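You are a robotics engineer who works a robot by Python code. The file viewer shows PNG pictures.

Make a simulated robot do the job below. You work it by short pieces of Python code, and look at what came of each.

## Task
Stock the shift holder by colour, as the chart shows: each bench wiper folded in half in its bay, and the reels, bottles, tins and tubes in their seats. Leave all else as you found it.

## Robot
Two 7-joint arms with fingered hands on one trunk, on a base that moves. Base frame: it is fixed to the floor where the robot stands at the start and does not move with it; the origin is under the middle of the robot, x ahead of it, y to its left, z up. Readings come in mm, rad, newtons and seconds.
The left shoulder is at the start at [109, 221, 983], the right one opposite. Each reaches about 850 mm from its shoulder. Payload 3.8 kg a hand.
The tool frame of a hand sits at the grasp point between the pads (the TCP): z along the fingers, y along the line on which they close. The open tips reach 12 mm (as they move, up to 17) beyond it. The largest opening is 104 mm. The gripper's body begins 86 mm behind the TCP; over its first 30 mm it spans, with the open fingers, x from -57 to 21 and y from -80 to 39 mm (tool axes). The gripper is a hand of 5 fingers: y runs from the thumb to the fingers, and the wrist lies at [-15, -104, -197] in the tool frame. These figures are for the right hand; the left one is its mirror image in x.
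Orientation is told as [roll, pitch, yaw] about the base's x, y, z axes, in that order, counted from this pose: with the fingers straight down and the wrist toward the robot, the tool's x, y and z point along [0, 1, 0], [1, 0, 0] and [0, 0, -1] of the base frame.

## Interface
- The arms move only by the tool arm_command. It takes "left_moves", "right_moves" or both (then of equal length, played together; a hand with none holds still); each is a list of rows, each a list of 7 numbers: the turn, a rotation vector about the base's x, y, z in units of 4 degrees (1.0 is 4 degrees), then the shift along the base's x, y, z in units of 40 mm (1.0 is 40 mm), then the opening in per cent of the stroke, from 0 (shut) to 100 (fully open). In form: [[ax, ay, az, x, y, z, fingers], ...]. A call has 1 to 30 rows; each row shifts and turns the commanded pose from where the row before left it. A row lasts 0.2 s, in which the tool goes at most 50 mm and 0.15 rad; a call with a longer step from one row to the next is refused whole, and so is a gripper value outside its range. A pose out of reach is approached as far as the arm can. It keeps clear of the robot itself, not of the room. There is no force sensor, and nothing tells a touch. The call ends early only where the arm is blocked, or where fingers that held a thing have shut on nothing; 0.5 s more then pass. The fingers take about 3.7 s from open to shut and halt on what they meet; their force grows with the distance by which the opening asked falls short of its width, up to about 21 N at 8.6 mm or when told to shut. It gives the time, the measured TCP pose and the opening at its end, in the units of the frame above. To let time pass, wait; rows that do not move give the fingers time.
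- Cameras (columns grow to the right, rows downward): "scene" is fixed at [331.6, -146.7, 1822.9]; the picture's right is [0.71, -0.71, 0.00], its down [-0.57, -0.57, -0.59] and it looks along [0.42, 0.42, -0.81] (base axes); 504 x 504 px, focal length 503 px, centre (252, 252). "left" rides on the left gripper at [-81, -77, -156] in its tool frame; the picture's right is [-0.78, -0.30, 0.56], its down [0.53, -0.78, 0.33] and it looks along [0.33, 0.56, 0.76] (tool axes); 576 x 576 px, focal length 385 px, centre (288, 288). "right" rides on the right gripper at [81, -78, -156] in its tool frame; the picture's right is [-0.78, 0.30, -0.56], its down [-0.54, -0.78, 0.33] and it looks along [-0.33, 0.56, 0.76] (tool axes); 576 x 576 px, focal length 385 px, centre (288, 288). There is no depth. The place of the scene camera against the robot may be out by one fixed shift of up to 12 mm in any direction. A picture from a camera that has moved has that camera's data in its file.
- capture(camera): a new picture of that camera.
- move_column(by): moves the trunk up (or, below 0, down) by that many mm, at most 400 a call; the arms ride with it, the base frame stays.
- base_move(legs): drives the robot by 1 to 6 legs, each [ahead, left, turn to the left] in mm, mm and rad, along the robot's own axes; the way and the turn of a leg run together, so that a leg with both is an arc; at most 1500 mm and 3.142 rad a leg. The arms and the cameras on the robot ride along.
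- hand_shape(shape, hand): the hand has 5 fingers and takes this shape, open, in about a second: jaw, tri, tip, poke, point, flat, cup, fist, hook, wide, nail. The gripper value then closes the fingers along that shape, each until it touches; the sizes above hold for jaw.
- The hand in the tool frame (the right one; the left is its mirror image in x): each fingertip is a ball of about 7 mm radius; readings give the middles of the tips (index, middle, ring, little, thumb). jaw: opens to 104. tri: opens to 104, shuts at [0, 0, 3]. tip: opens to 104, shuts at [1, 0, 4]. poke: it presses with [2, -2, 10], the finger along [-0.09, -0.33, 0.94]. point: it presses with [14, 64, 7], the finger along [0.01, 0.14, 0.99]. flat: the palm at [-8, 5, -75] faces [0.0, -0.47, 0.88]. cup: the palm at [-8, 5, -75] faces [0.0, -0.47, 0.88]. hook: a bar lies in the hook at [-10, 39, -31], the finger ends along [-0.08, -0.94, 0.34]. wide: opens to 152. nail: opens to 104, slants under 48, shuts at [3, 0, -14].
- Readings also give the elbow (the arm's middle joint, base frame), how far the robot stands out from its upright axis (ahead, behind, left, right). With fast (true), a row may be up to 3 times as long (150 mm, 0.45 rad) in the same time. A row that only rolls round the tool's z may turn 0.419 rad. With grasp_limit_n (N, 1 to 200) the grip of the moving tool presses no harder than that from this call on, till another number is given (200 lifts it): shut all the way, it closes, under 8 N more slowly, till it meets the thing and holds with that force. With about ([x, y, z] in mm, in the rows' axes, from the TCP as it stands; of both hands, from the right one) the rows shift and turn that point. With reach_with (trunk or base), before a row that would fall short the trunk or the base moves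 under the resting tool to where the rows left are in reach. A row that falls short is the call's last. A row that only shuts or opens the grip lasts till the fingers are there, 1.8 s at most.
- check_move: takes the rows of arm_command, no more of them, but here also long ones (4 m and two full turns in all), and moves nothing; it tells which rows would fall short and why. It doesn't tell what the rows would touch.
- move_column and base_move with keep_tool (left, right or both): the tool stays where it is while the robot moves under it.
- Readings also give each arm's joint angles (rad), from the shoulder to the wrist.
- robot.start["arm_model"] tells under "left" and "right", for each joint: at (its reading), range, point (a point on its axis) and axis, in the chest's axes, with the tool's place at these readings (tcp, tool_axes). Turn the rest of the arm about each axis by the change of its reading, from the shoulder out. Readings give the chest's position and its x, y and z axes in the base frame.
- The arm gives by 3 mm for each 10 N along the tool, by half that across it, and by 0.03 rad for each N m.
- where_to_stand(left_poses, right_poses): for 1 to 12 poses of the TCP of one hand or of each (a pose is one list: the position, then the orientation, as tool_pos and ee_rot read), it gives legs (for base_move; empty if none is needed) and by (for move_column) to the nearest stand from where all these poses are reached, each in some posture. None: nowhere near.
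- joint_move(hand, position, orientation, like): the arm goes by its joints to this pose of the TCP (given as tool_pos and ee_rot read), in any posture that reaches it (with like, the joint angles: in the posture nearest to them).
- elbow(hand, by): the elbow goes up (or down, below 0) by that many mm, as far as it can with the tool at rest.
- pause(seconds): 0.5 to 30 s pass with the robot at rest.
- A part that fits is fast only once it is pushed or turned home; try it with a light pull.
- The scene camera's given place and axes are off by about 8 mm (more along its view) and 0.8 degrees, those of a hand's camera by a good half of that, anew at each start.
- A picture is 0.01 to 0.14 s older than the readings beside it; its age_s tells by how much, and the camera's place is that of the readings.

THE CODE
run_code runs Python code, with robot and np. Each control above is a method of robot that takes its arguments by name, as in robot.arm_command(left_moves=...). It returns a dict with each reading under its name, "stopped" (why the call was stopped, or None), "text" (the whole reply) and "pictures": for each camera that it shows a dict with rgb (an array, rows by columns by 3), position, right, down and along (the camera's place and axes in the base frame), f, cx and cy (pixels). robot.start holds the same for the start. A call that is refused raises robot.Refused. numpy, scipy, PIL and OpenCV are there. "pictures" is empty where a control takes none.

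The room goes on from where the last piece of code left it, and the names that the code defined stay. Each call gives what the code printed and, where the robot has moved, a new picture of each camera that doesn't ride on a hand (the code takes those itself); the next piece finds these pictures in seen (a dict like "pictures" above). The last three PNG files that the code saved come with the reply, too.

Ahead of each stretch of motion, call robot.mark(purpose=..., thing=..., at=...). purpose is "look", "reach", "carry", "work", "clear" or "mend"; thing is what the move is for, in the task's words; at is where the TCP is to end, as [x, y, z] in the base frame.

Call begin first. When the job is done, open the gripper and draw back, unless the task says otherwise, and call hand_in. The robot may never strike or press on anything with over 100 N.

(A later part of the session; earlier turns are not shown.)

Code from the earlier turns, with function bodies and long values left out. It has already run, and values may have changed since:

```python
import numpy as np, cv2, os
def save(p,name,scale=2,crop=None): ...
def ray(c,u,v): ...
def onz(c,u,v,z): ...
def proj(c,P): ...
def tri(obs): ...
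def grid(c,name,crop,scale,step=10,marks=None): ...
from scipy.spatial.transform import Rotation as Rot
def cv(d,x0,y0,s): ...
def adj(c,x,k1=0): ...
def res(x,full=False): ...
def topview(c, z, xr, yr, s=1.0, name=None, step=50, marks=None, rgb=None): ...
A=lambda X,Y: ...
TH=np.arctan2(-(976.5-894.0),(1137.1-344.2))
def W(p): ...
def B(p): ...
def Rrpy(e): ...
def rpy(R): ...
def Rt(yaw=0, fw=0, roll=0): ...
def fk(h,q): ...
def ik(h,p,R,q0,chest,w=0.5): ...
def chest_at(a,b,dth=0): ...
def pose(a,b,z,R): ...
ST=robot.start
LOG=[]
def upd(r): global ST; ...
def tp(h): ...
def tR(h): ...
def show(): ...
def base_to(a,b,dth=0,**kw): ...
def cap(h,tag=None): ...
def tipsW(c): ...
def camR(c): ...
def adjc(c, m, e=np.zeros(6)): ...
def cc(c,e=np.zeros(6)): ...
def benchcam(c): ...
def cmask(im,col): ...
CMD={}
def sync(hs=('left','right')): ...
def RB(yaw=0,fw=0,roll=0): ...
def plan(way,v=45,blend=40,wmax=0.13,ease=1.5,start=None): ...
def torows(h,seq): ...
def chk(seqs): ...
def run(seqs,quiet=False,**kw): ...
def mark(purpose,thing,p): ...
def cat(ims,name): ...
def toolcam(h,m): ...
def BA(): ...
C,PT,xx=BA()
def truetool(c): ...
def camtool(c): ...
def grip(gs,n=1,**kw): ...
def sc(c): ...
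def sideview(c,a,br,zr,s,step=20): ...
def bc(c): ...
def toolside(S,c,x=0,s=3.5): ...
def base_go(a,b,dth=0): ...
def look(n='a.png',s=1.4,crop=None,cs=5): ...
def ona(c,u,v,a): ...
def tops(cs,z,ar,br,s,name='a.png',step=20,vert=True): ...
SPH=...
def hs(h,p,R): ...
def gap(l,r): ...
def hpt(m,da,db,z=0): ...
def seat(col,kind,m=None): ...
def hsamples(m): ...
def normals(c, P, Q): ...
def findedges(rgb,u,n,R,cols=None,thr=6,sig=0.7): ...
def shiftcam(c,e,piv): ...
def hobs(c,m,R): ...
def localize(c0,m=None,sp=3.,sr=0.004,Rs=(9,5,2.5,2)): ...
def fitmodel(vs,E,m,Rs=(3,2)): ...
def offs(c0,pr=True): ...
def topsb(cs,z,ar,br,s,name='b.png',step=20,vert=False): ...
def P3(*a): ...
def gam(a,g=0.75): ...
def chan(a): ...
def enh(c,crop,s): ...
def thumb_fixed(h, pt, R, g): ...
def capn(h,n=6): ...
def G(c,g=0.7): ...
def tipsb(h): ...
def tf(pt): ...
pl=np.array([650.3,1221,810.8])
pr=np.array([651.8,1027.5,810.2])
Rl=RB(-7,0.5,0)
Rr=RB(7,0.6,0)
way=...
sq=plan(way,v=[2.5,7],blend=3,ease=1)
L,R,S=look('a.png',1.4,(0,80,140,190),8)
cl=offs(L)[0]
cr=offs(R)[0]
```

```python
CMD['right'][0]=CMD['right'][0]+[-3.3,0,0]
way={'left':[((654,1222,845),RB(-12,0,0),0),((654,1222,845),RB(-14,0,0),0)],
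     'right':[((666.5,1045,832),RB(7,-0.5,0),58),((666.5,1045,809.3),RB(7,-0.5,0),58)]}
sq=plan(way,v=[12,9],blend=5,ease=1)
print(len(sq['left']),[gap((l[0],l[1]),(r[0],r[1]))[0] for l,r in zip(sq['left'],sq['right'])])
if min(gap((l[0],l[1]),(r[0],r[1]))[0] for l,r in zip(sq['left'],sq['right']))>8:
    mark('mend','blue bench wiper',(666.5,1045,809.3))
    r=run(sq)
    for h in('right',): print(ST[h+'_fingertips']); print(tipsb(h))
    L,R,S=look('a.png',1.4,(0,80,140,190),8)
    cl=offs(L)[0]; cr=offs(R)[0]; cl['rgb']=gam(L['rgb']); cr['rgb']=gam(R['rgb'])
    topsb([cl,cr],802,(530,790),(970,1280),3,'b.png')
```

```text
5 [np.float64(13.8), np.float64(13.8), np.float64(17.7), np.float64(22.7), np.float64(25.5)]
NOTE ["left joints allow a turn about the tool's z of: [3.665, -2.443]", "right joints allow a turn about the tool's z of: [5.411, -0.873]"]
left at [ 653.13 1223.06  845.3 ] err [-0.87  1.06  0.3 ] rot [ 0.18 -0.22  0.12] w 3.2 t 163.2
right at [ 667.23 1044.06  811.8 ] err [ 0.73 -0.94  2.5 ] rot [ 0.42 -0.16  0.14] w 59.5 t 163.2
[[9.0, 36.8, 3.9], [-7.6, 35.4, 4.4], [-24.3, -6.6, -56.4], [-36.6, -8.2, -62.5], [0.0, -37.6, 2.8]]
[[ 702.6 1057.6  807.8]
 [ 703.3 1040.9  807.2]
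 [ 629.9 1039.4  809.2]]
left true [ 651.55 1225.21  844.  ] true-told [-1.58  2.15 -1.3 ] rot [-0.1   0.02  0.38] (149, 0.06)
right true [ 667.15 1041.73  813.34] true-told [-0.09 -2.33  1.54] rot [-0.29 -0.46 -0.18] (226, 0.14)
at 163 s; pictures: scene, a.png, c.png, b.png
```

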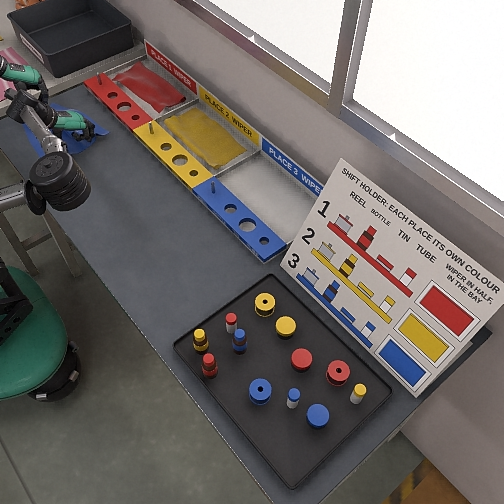

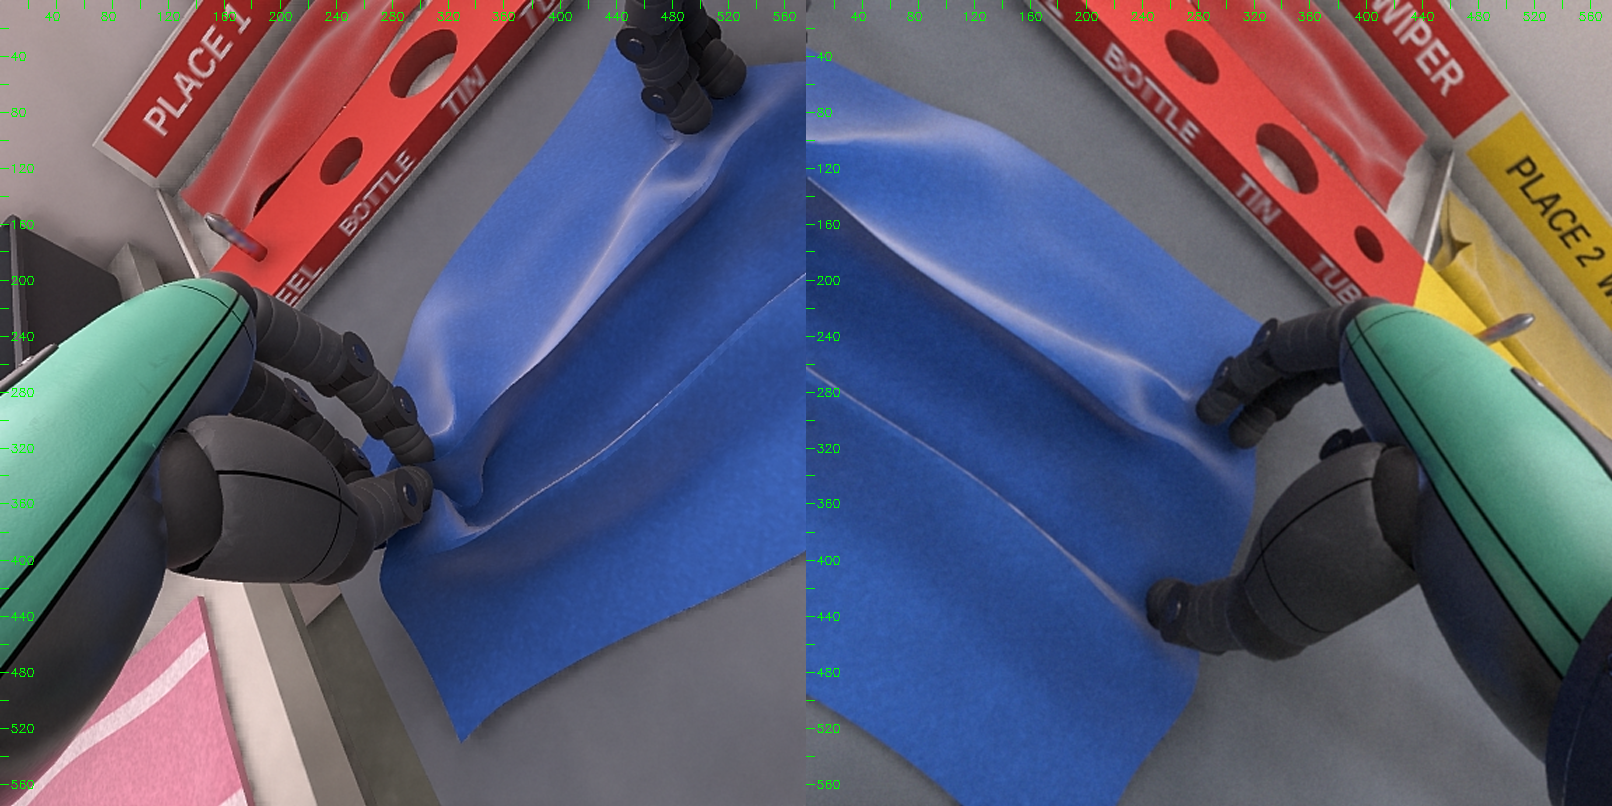

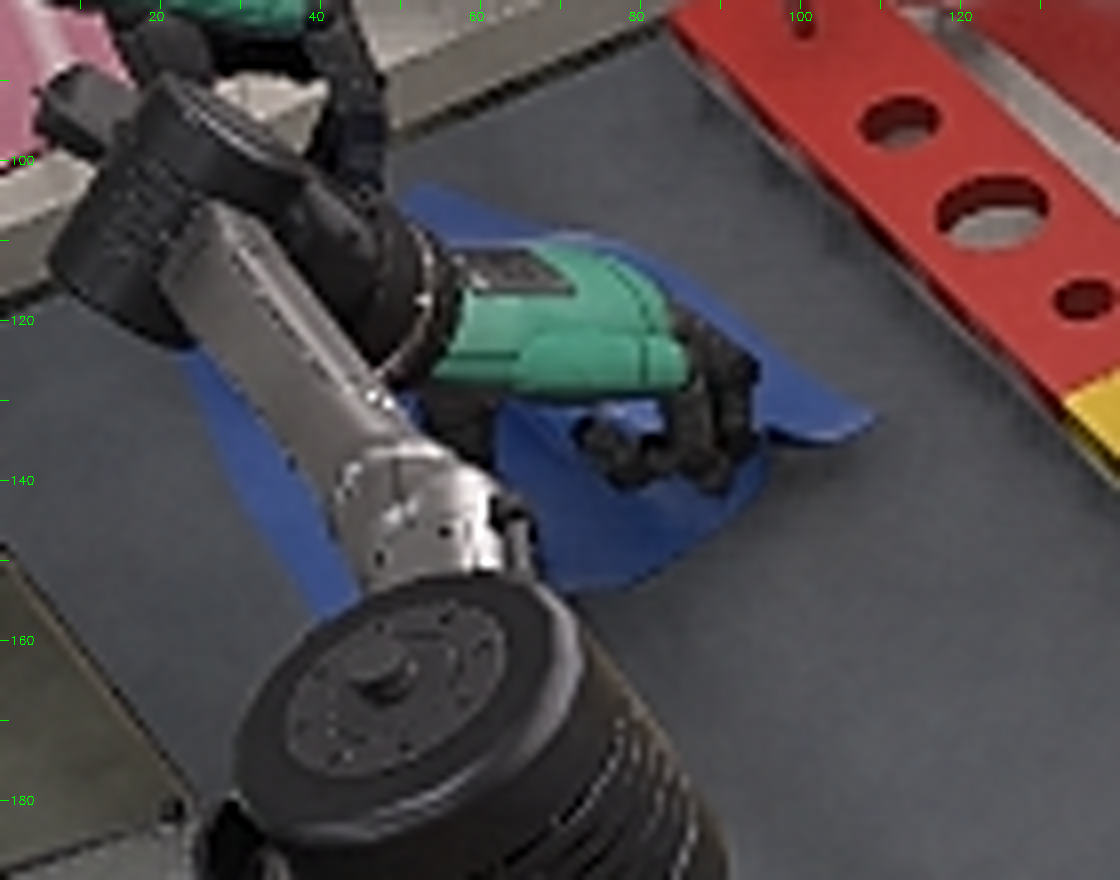

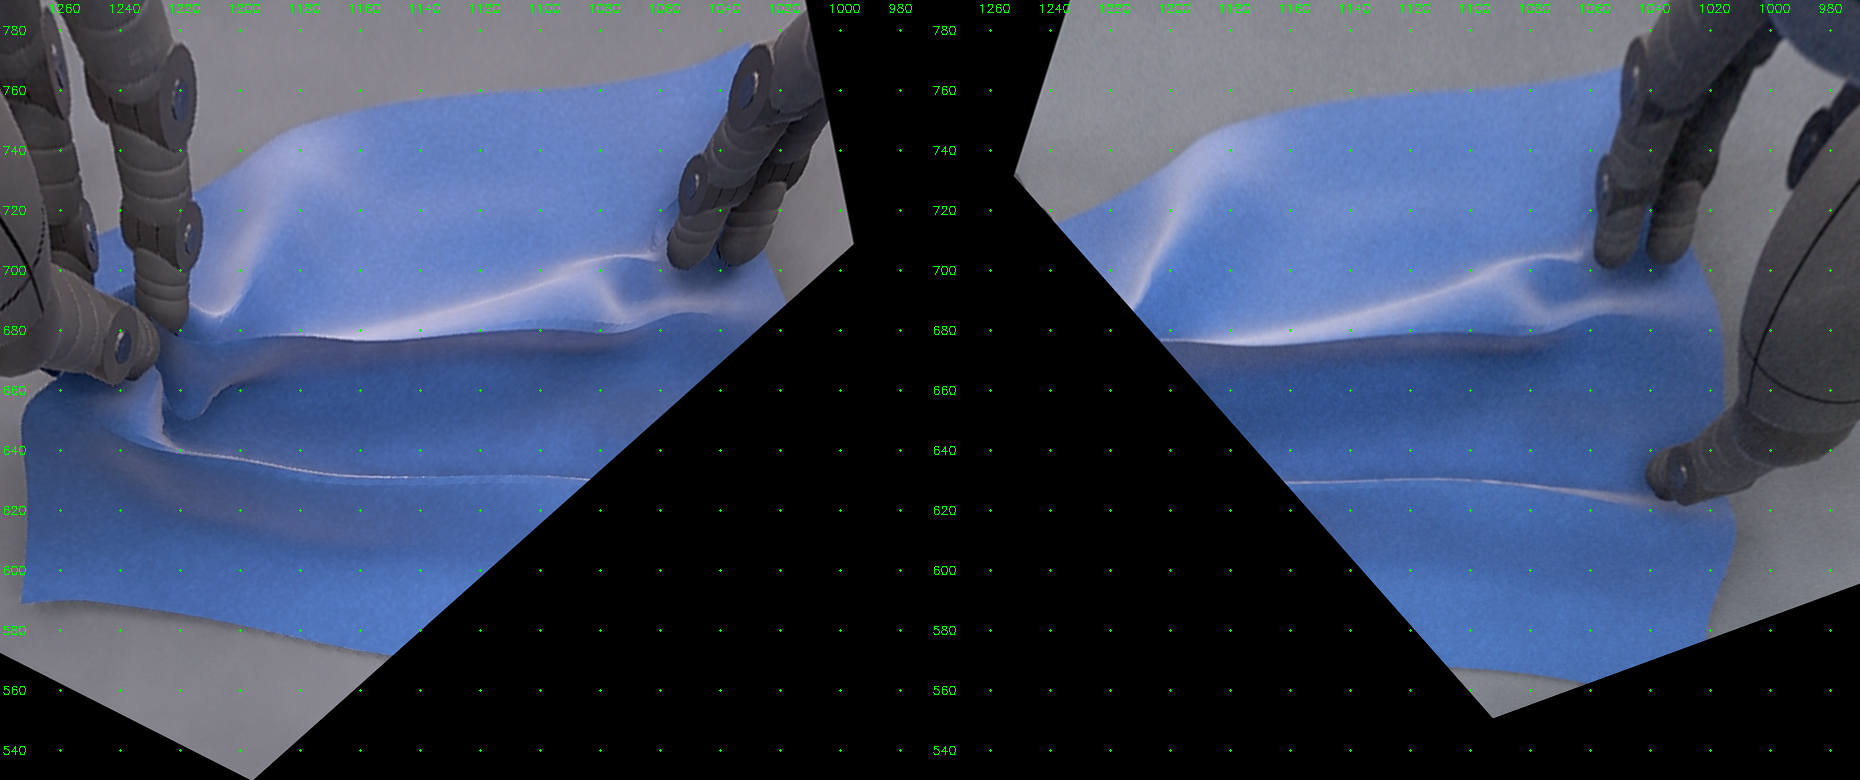

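```python
pr=CMD['right'][0];Rr=RB(7,0.2,0)
r=run({'right':[(pr,Rr,0)]*1+[(pr,Rr,0)]*2})
for h in('right',): print(ST[h+'_fingertips']); print(tipsb(h))
L,R,S=look('a.png',1.4,(0,80,140,190),8)
cl=offs(L)[0]; cr=offs(R)[0]; cl['rgb']=gam(L['rgb']); cr['rgb']=gam(R['rgb'])
topsb([cl,cr],802,(530,790),(970,1280),3,'b.png')
```

```text
NOTE ["right joints allow a turn about the tool's z of: [5.411, -0.873]"]
right at [ 666.22 1044.15  812.  ] err [-0.28 -0.85  2.7 ] rot [ 0.17 -0.01  0.2 ] w 44.5 t 164.3
[[8.9, 23.0, 4.1], [-7.9, 24.8, 3.2], [-24.3, -6.6, -56.4], [-36.6, -8.2, -62.5], [0.0, -35.9, 3.2]]
[[ 687.9 1055.9  808. ]
 [ 691.8 1039.4  808.9]
 [ 630.6 1039.7  808.7]]
left true [ 651.31 1225.28  843.99] true-told [-1.62  2.14 -1.31] rot [-0.05  0.02  0.31] (151, 0.06)
right true [ 666.11 1041.57  813.64] true-told [-0.11 -2.58  1.64] rot [-0.25 -0.36 -0.17] (224, 0.14)
at 165 s; pictures: scene, a.png, c.png, b.png
```

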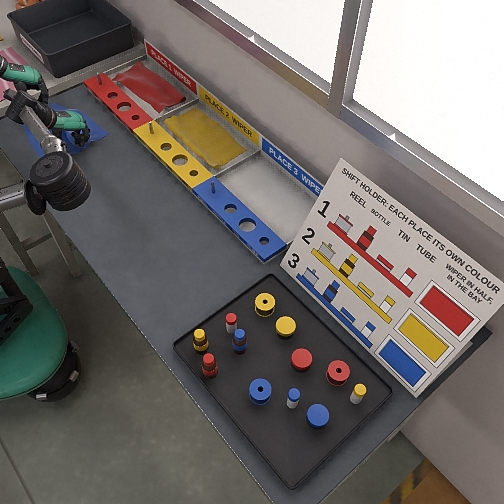

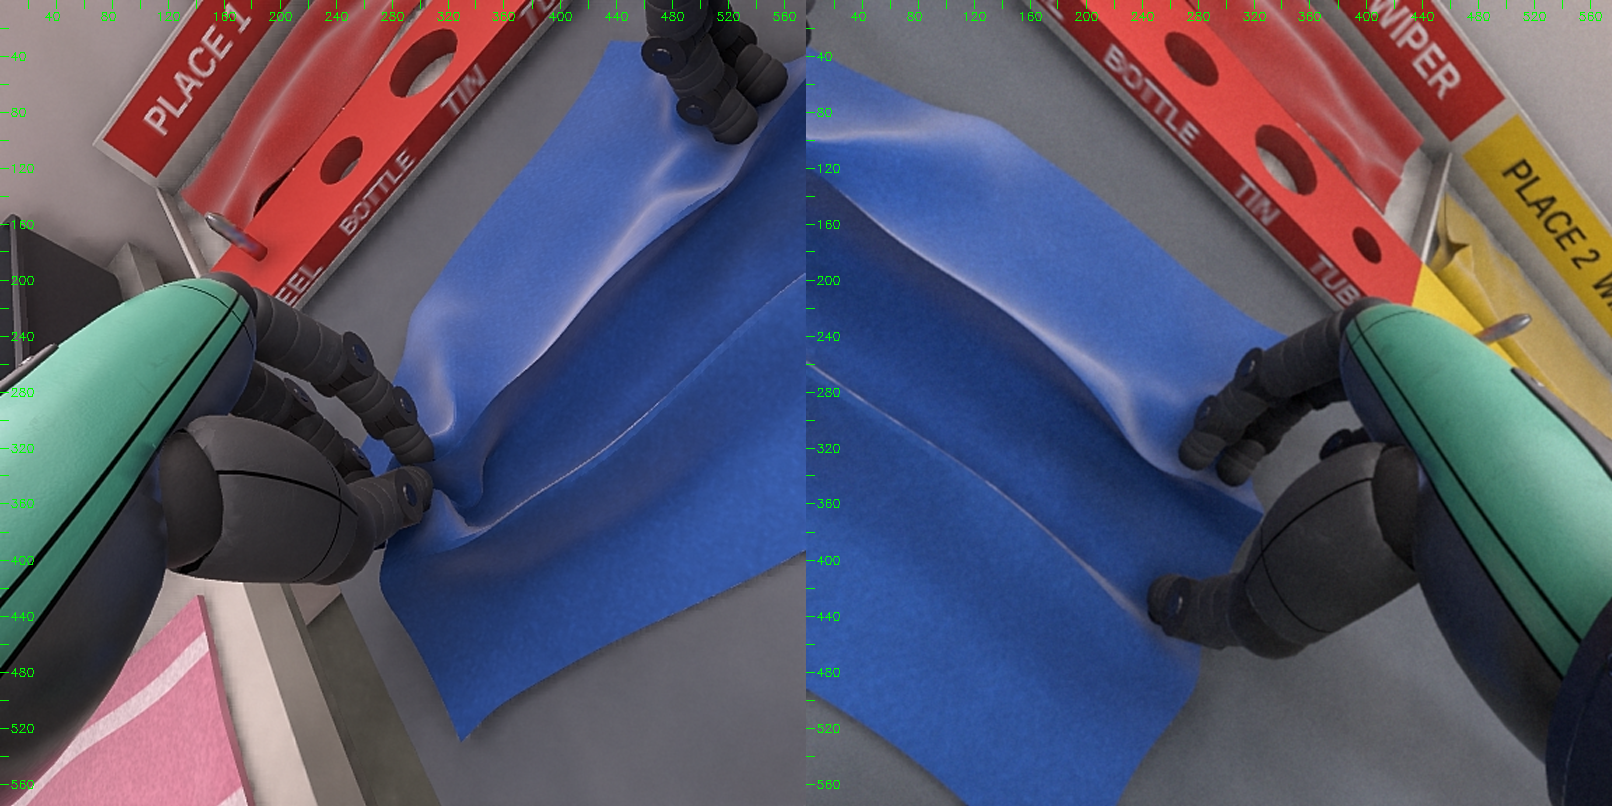

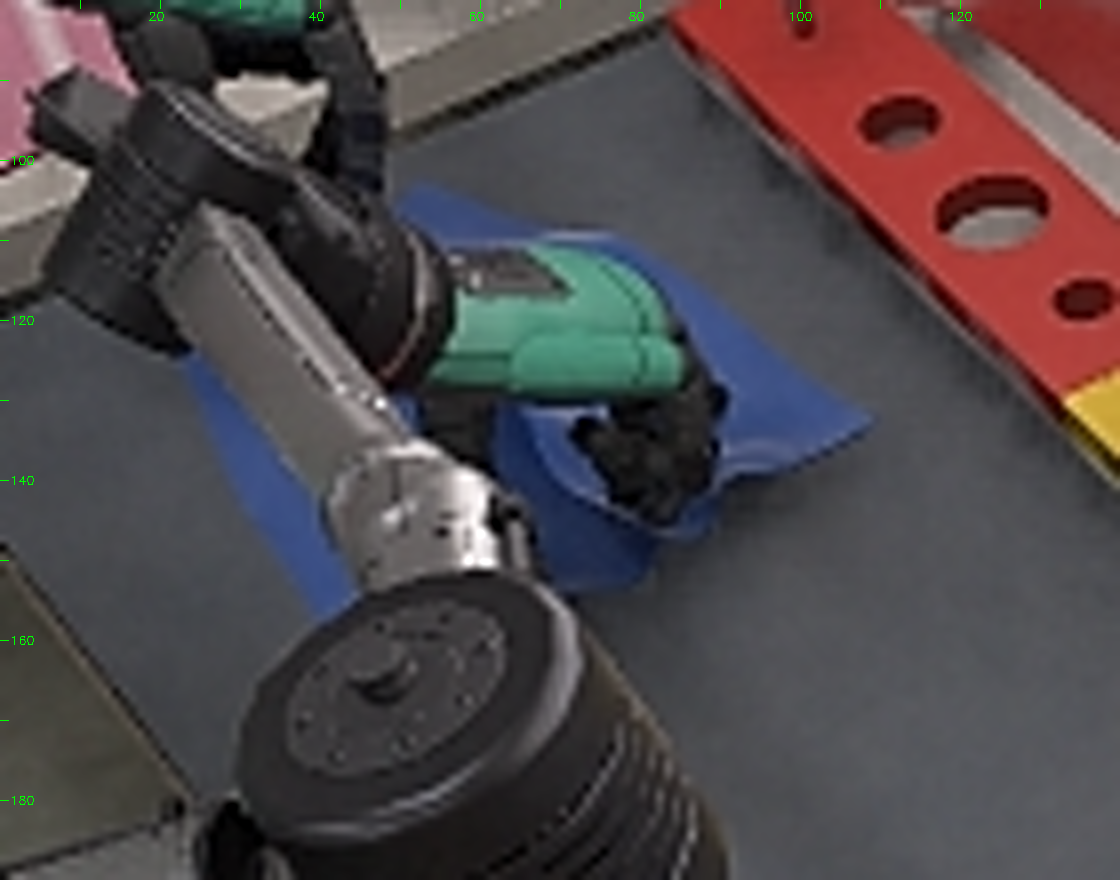

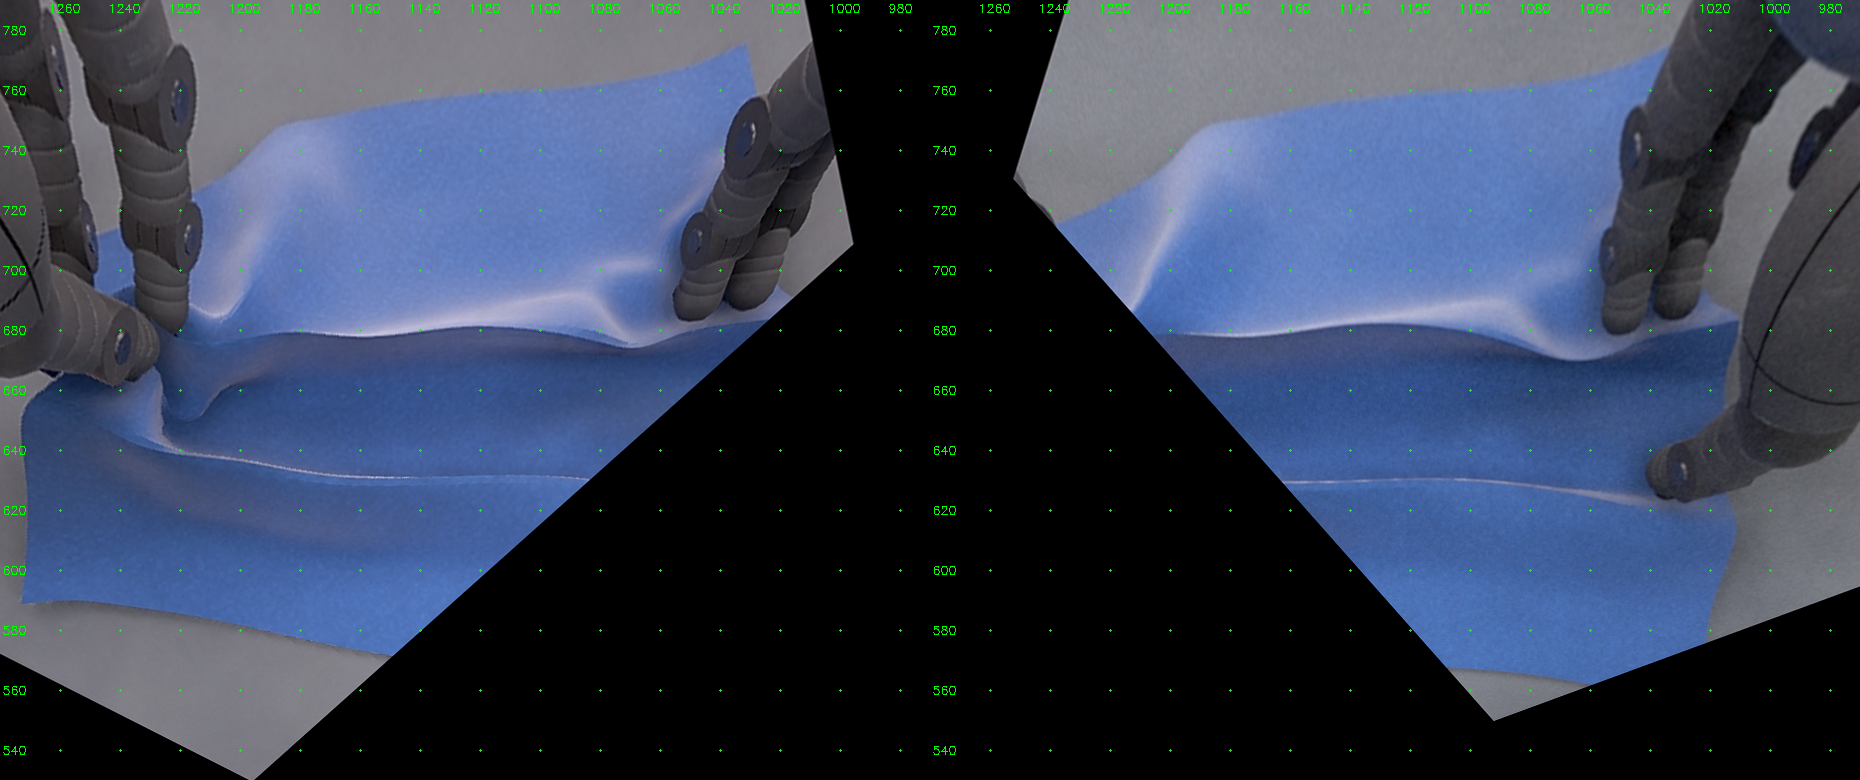

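```python
pr=np.array([666.5,1045,810.8])
r=run({'right':[(pr,Rr,0)]*5})
for h in('right',): print(ST[h+'_fingertips']); print(tipsb(h))
R=cap('right'); grid(G(R),'a.png',(100,220,400,500),4,20)
```

```text
NOTE ["right joints allow a turn about the tool's z of: [5.411, -0.873]"]
right at [ 667.87 1044.73  813.4 ] err [ 1.37 -0.27  2.6 ] rot [ 0.28 -0.4   0.26] w 0.0 t 167.2
[[9.2, -2.4, 2.1], [-9.2, -3.3, 3.7], [-24.9, -4.4, -65.3], [-35.7, -6.2, -70.0], [1.4, -15.9, 2.5]]
[[ 664.3 1053.6  811.3]
 [ 665.8 1035.2  809.6]
 [ 651.9 1044.1  810.7]]
at 167 s; pictures: scene, a.png
```

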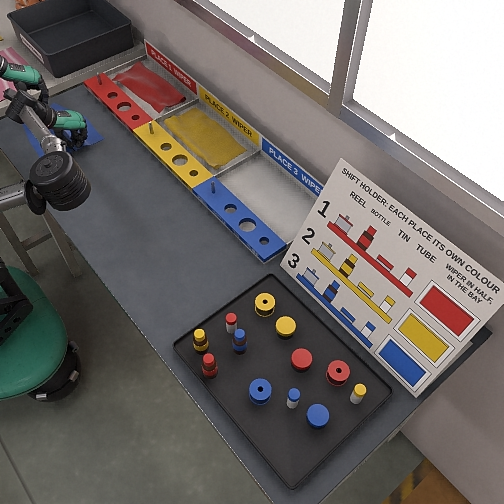

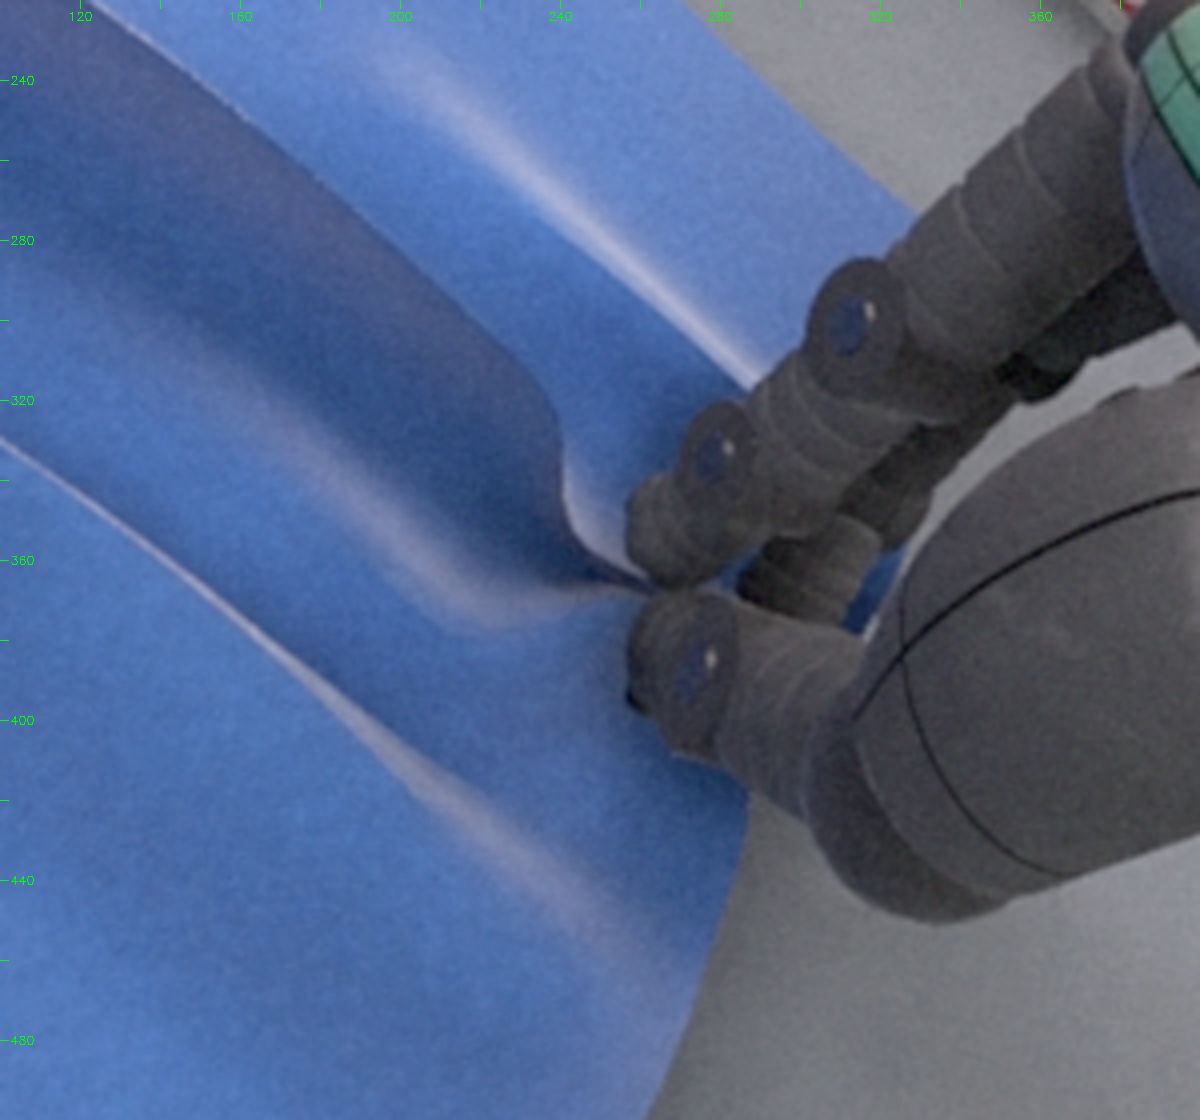

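```python
way={'left':[((656,1222,858),RB(-14,0,0),0),((662,1224,955),RB(-9,0,0),0)],
     'right':[((666,1042,850),RB(9,0,0),0),((668,1035,955),RB(8,0,0),0)]}
sq=plan(way,v=[12,28],blend=10,ease=1.5)
print(len(sq['left']),[gap((l[0],l[1]),(r[0],r[1]))[0] for l,r in zip(sq['left'],sq['right'])])
mark('carry','blue bench wiper',(668,1035,955))
r=run(sq)
for h in('left','right'): print(ST[h+'_fingertips'])
L,R,S=look('a.png',1.4,(0,40,160,200),7)
```

```text
9 [np.float64(24.0), np.float64(22.1), np.float64(20.9), np.float64(20.5), np.float64(19.9), np.float64(19.1), np.float64(18.5), np.float64(18.0), np.float64(17.9)]
NOTE ["left joints allow a turn about the tool's z of: [3.316, -2.618]", "right joints allow a turn about the tool's z of: [2.269, -0.873]"]
left at [ 661.92 1224.58  954.9 ] err [-0.08  0.58 -0.1 ] rot [ 0.12 -0.31 -0.19] w 3.2 t 169.5
right at [ 667.99 1033.88  955.1 ] err [-0.01 -1.12  0.1 ] rot [-0.02  0.11  0.35] w 0.0 t 169.5
[[-9.7, 12.0, 3.2], [12.4, 2.8, 2.5], [24.9, -3.9, -65.6], [36.8, -4.6, -71.4], [-2.2, 0.9, 1.1]]
[[8.7, -2.4, 2.8], [-10.1, -7.2, -0.3], [-25.2, -4.1, -65.3], [-36.9, -5.7, -70.2], [2.8, -13.9, 1.2]]
at 171 s; pictures: scene, a.png, c.png
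```

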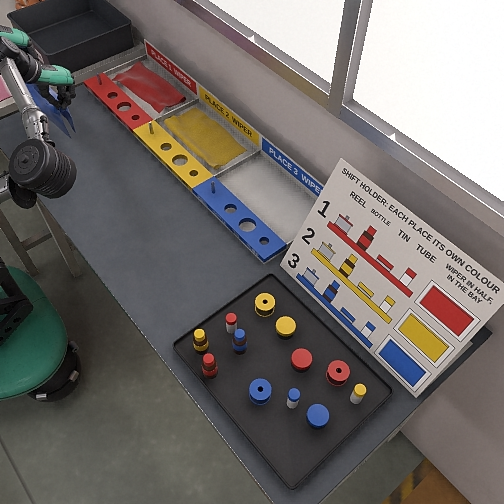

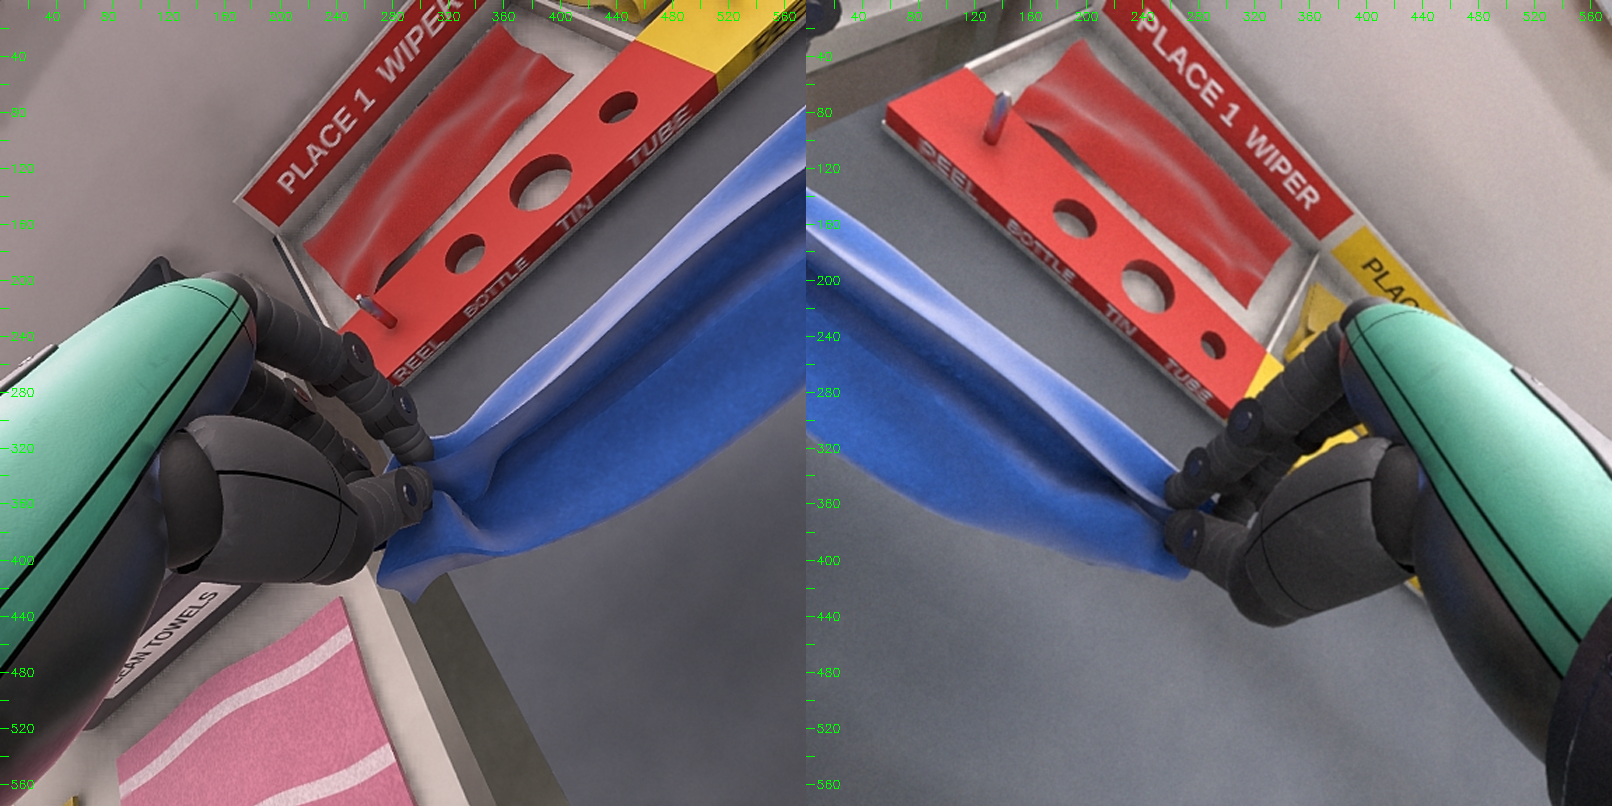

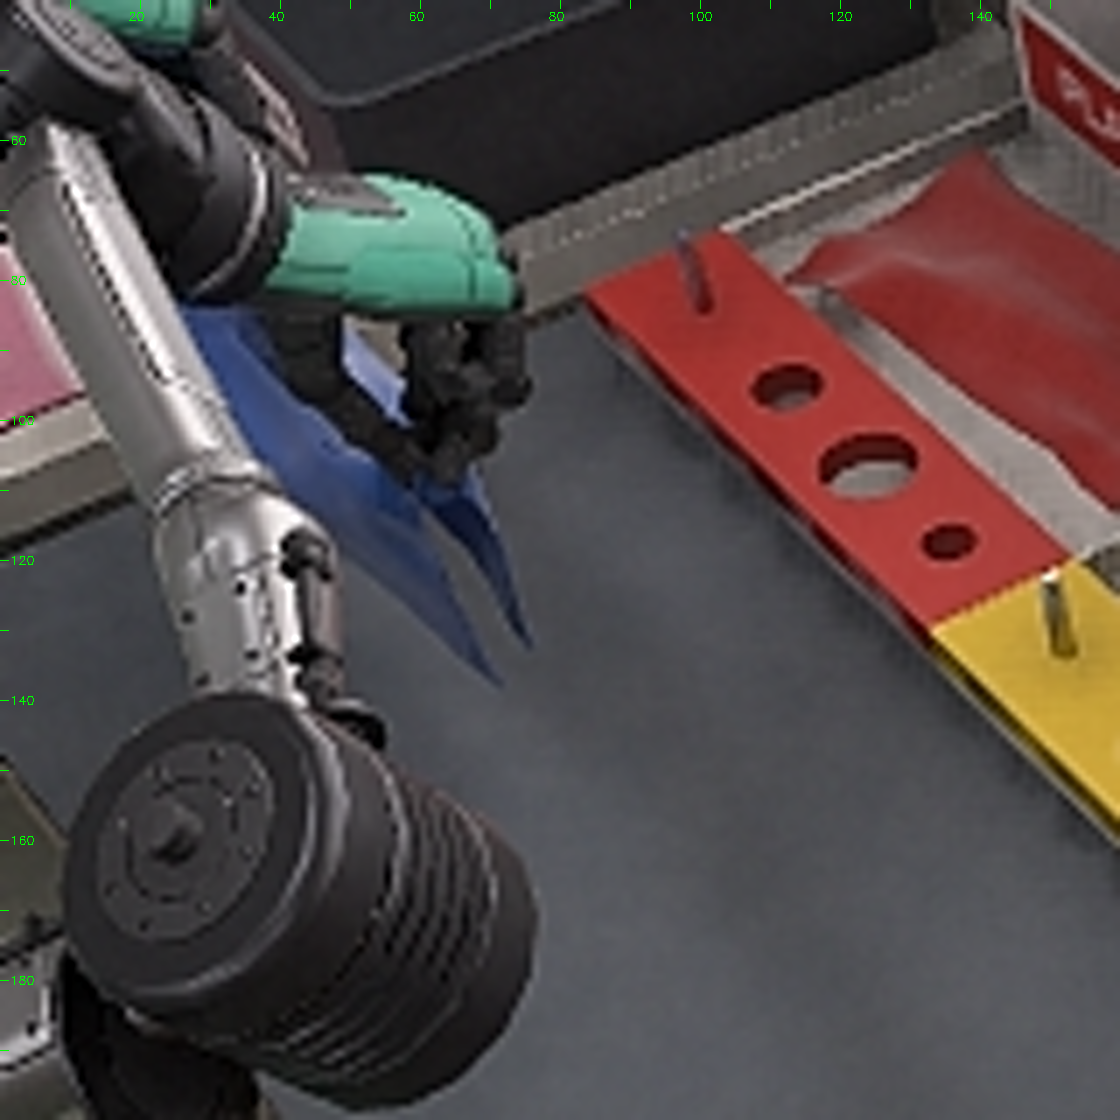

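```python
show()
for r in LOG[-32:]:
    x,y,t=r['robot x, y, heading']; b0=B([x,y,0]); print(r['time'],'tcp',(B(r['right_tool_pos'])-b0*[0,1,0]).round(),'elbow',(B(r['right_elbow'])-b0*[0,1,0]).round(), 'chest',B(r['chest position']).round())
```

```text
t 169.5 base [ 155.01 1054.4 ] -0.02
left [ 661.92 1224.58  954.9 ] [ 0.17 -0.29 -9.19] w 3.2 q [ 2.14  1.11 -1.23  2.18  1.44 -1.56  0.91] el [ 417. 1522. 1023.]
right [ 667.99 1033.88  955.1 ] [0.   0.11 8.35] w 0.0 q [ 2.41  0.61 -1.52  2.   -1.7   1.5  -1.88] el [ 494.  687. 1099.]
94.2 tcp [ 650. -113.  912.] elbow [ 445. -448. 1048.] chest [232. 834. 996.]
97.1 tcp [ 650. -113.  912.] elbow [ 445. -448. 1048.] chest [232. 834. 996.]
99.8 tcp [ 655. -107.  827.] elbow [ 419. -474. 1003.] chest [232. 834. 996.]
102.8 tcp [ 665. -109.  960.] elbow [ 434. -456. 1052.] chest [232. 834. 996.]
105.9 tcp [ 663. -105.  961.] elbow [ 434. -453. 1053.] chest [ 229. 1053.  996.]
109.4 tcp [876. -25. 955.] elbow [ 540. -297. 1057.] chest [ 229. 1052.  997.]
112.9 tcp [919. -24. 878.] elbow [ 554. -270. 1021.] chest [ 229. 1052.  997.]
115.0 tcp [980. -24. 828.] elbow [ 557. -264.  992.] chest [ 229. 1052.  997.]
117.0 tcp [1009.  -21.  843.] elbow [ 557. -268.  983.] chest [ 229. 1052.  996.]
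118.5 tcp [950. -29. 900.] elbow [ 548. -285. 1036.] chest [ 230. 1052.  995.]
120.2 tcp [944.  -8. 823.] elbow [ 559. -203. 1006.] chest [ 230. 1052.  995.]
121.0 tcp [943.  -8. 818.] elbow [ 559. -206. 1004.] chest [ 229. 1052.  995.]
123.6 tcp [928.  -9. 818.] elbow [ 558. -236. 1009.] chest [ 229. 1052.  995.]
125.8 tcp [935.  -9. 843.] elbow [ 558. -232. 1019.] chest [ 230. 1052.  995.]
129.4 tcp [938. -10. 843.] elbow [ 558. -232. 1017.] chest [ 229. 1052.  996.]
129.9 tcp [937. -10. 843.] elbow [ 558. -232. 1017.] chest [ 229. 1052.  996.]
130.7 tcp [937. -10. 843.] elbow [ 558. -232. 1017.] chest [ 229. 1052.  995.]
133.4 tcp [937. -10. 843.] elbow [ 558. -232. 1017.] chest [ 229. 1052.  996.]
136.0 tcp [1014.  -17.  907.] elbow [ 557. -215. 1024.] chest [ 229. 1052.  996.]
137.5 tcp [967. -17. 925.] elbow [ 550. -180. 1044.] chest [ 229. 1052.  996.]
141.0 tcp [957. -18. 837.] elbow [ 557. -193. 1010.] chest [ 229. 1052.  997.]
143.8 tcp [935. -21. 891.] elbow [ 555. -228. 1040.] chest [ 229. 1052.  996.]
146.7 tcp [935. -21. 890.] elbow [ 554. -227. 1039.] chest [ 229. 1052.  997.]
150.3 tcp [935. -21. 890.] elbow [ 554. -227. 1039.] chest [ 229. 1052.  996.]
152.6 tcp [646. -28. 839.] elbow [ 501. -383. 1057.] chest [ 229. 1052.  997.]
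153.9 tcp [648. -28. 812.] elbow [ 505. -381. 1049.] chest [ 229. 1052.  996.]
159.1 tcp [648. -28. 811.] elbow [ 505. -381. 1048.] chest [ 229. 1052.  996.]
161.7 tcp [664. -25. 843.] elbow [ 505. -378. 1059.] chest [ 229. 1052.  996.]
163.2 tcp [667. -10. 812.] elbow [ 517. -362. 1046.] chest [ 229. 1052.  996.]
164.3 tcp [666. -10. 812.] elbow [ 517. -362. 1046.] chest [ 229. 1052.  996.]
167.2 tcp [668. -10. 813.] elbow [ 517. -362. 1047.] chest [ 229. 1052.  996.]
169.5 tcp [668. -21. 955.] elbow [ 494. -368. 1099.] chest [ 230. 1053.  994.]
at 171 s; pictures: none, as the robot has not moved
```

```python
print(SPH); print({k:np.round(PT[k],1) for k in ('chBL','chBR','bpFR','bpNR')})
for r in LOG[13:22]:
    x,y,t=r['robot x, y, heading']; b0=B([x,y,0]); print(r['time'],'tcp',(B(r['right_tool_pos'])-b0*[0,1,0]).round(),'elbow',(B(r['right_elbow'])-b0*[0,1,0]).round())
S=capn('scene',8); Sb=bc(S)
grid(G(S),'c.png',(260,140,504,420),5,10)
```

```text
[((81, -80, -160), 22), ((55, -78, -165), 12), ((30, -75, -165), 12), ((-15, -104, -197), 50), ((-15, -70, -150), 42), ((-15, -25, -110), 36), ((-15, 10, -85), 33), ((0, -25, -50), 16), ((0, 25, -35), 16)]
{'chBL': array([877.7, 275.5, 803.2]), 'chBR': array([ 832.1, -142.4,  803.1]), 'bpFR': array([923.9, 298.5, 821.9]), 'bpNR': array([853.6, 306.8, 822. ])}
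36.5 tcp [ 653. -115.  960.] elbow [ 442. -444. 1066.]
39.6 tcp [ 653. -115.  960.] elbow [ 441. -445. 1066.]
44.6 tcp [1036.  -97.  938.] elbow [ 557. -247. 1022.]
48.2 tcp [ 961. -101.  880.] elbow [ 533. -345. 1005.]
50.1 tcp [ 924. -104.  838.] elbow [ 523. -367.  998.]
52.6 tcp [1030. -102.  938.] elbow [ 555. -270. 1017.]
56.6 tcp [ 924. -104.  836.] elbow [ 517. -380.  985.]
60.2 tcp [ 880. -110.  935.] elbow [ 519. -361. 1048.]
62.7 tcp [ 651. -108.  829.] elbow [ 451. -451. 1018.]
at 171 s; pictures: c.png
```

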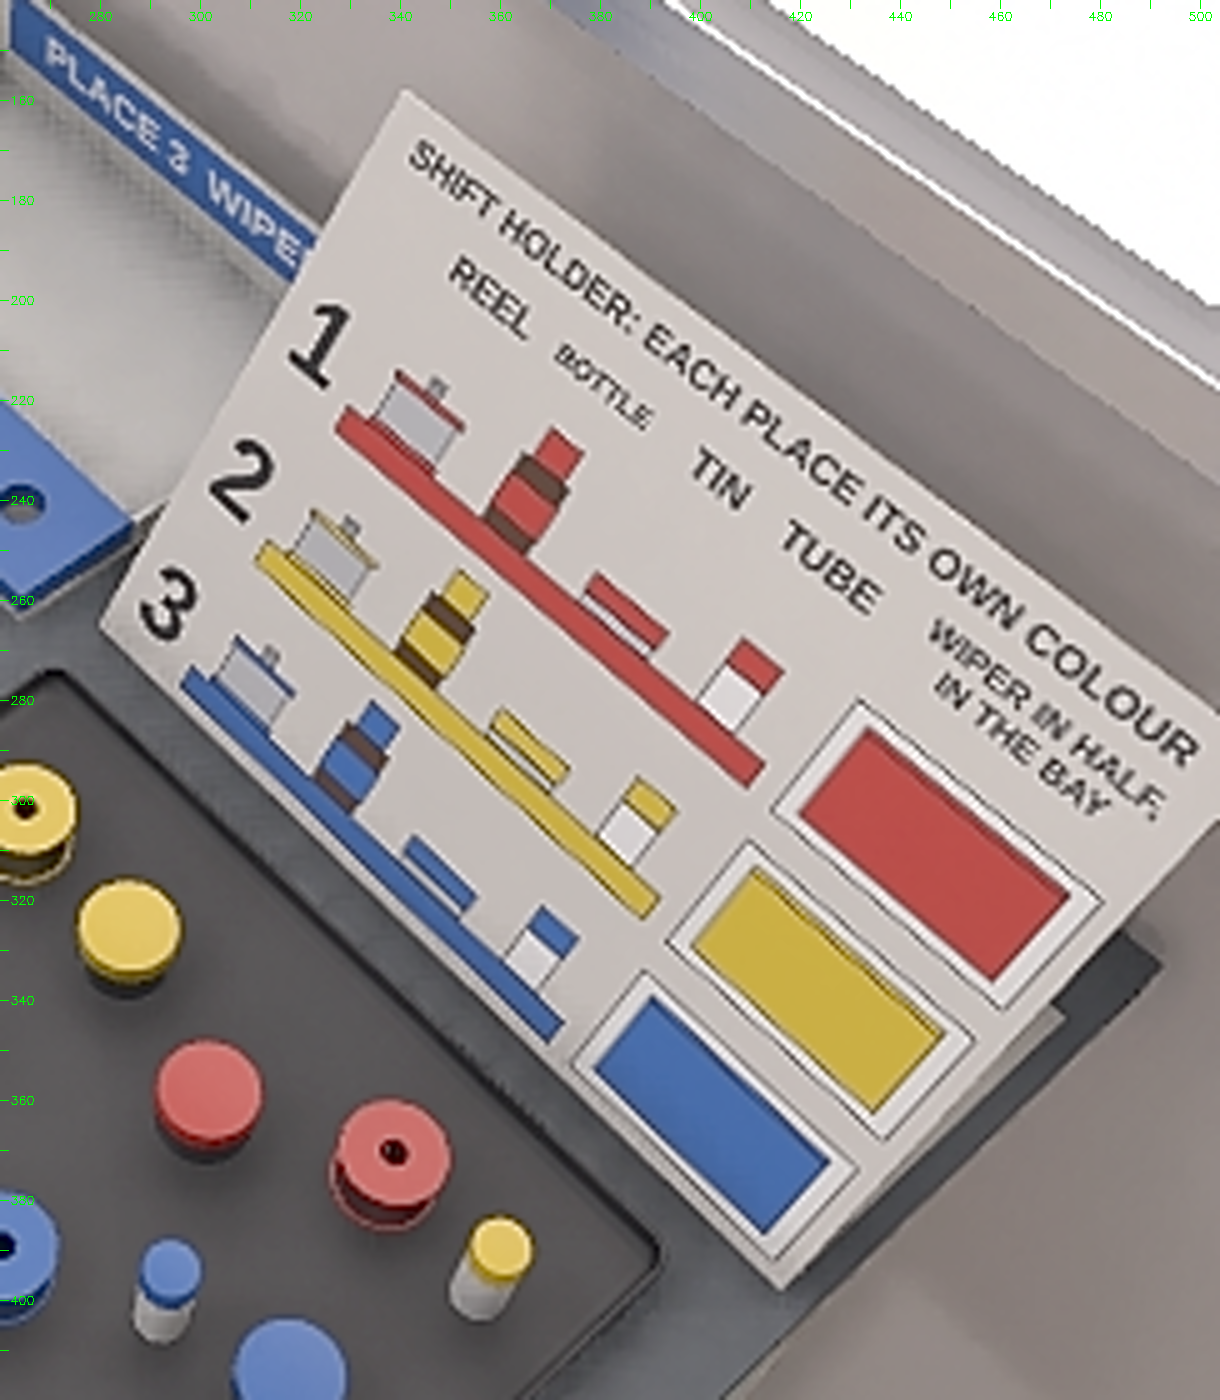

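```python
BL=onz(Sb,280,265.3,802); BR=onz(Sb,416,397.8,802); ex=(BL-BR)/np.linalg.norm(BL-BR)
o,d=ray(Sb,340.8,157.6); t=((BL-o)@ex)/(d@ex); TL=o+d*t
print(BL.round(1),BR.round(1),TL.round(1),np.linalg.norm(BL-BR),np.linalg.norm(TL-BL),np.degrees(np.arctan2(TL[0]-BL[0],TL[2]-BL[2])))
CH=dict(BL=BL,ex=-ex,ey=(TL-BL)/np.linalg.norm(TL-BL),w=np.linalg.norm(BL-BR),h=np.linalg.norm(TL-BL))
def chartdist(P):
    q=np.atleast_2d(P)-CH['BL']; u=np.clip(q@CH['ex'],0,CH['w']); v=np.clip(q@CH['ey'],0,CH['h'])
    return np.linalg.norm(q-u[:,None]*CH['ex']-v[:,None]*CH['ey'],axis=1)
def chartgap(h,p,R):
    a,r=hs(h,np.array(p,float),R); d=chartdist(a)-r; return round(float(d.min()),1),int(d.argmin())
for p,R_ in(((1035,446,925),RB(8,24,0)),((1035,446,925),RB(3,24,0)),((1000,446,880),RB(5,22,0)),((950,446,835),RB(5,18,0)),((950,446,990),RB(5,18,0)),((854,439,860),RB(0,0,0))):
    print(p,chartgap('right',p,R_))
# elbow drum size from the scene picture
el=B(ST['right_elbow']); cp,cR=np.array(ST['chest position']),np.array(ST['chest axes']).T
pts=[B(cp+cR@p) for p in fk('right',ST['right_joint angles'])[2]]; print(np.round(pts))
ax=np.cross(pts[3]-pts[1],pts[5]-pts[3]); ax/=np.linalg.norm(ax); print(ax)
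grid(G(S),'c.png',(0,20,140,230),5,10,marks=proj(Sb,np.array(pts[2:]+[pts[3]+ax*k for k in(-75,-50,-25,25,50,75)])))
```

```text
[844.9 365.5 802. ] [843. -55. 802.] [ 994.1  364.8 1066.1] 420.4630599897943 303.3194873218353 29.457810229045425
(1035, 446, 925) (16.0, 5)
(1035, 446, 925) (21.6, 5)
(1000, 446, 880) (19.5, 5)
(950, 446, 835) (23.8, 5)
(950, 446, 990) (48.6, 6)
(854, 439, 860) (43.0, 6)
[[ 267.  900.  981.]
 [ 267.  831.  981.]
 [ 331.  781. 1013.]
 [ 494.  688. 1099.]
 [ 535.  785. 1126.]
 [ 567. 1004. 1153.]
 [ 600. 1009. 1109.]]
[-0.48 -0.04  0.88]
at 171 s; pictures: c.png
```

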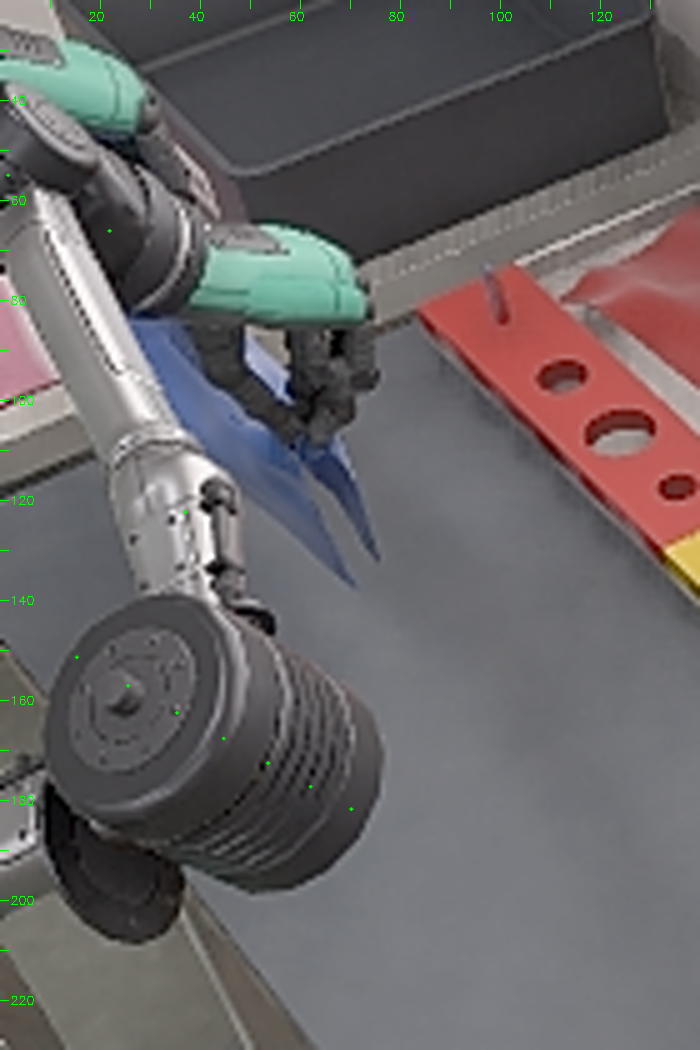

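```python
mark('carry','blue bench wiper',(668,525,955))
def base_go(a,b,dth=0):
    x0,y0,t0=ST['robot x, y, heading']
    r=base_to(a,b,dth)
    x,y,t=ST['robot x, y, heading']; Rz=Rot.from_euler('z',t-t0).as_matrix()
    for h in CMD:
        p=B(np.array([x,y,0])+Rz@(W(CMD[h][0])-[x0,y0,0])); pm=B(tp(h))
        CMD[h]=[p,Rz@CMD[h][1],CMD[h][2]]
        print(h,'cmd',p.round(1),'told-cmd',(pm-p).round(1))
    print('base',B([x,y,0])[:2],round(np.degrees(t-TH),2),'t',ST['time'])
    return r
r=base_go(160,545)
for h in('left','right'): print(ST[h+'_fingertips'])
L,R,S=look('a.png',1.4,(100,120,300,320),6)
for c in(L,R): offs(c)
```

```text
left cmd [669.7 717.3 955. ] told-cmd [-2.6 -5.5  0.3]
right cmd [676.3 528.4 955. ] told-cmd [-3.1 -6.8  0.6]
base [163.25 546.23] 0.15 t 174.2
[[-9.7, 12.0, 3.2], [12.4, 2.8, 2.5], [24.9, -3.9, -65.6], [36.8, -4.6, -71.4], [-2.2, 0.9, 1.1]]
[[8.7, -2.4, 2.8], [-10.1, -7.2, -0.3], [-25.2, -4.1, -65.3], [-36.9, -5.7, -70.2], [2.8, -13.9, 1.2]]
left true [666.37 715.52 954.02] true-told [-0.74  3.66 -1.28] rot [-0.2   0.06  0.27] (297, 0.06)
right true [674.45 519.48 958.32] true-told [ 1.21 -2.09  2.72] rot [-0.32 -0.35 -0.26] (309, 0.14)
at 175 s; pictures: scene, a.png, c.png
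```

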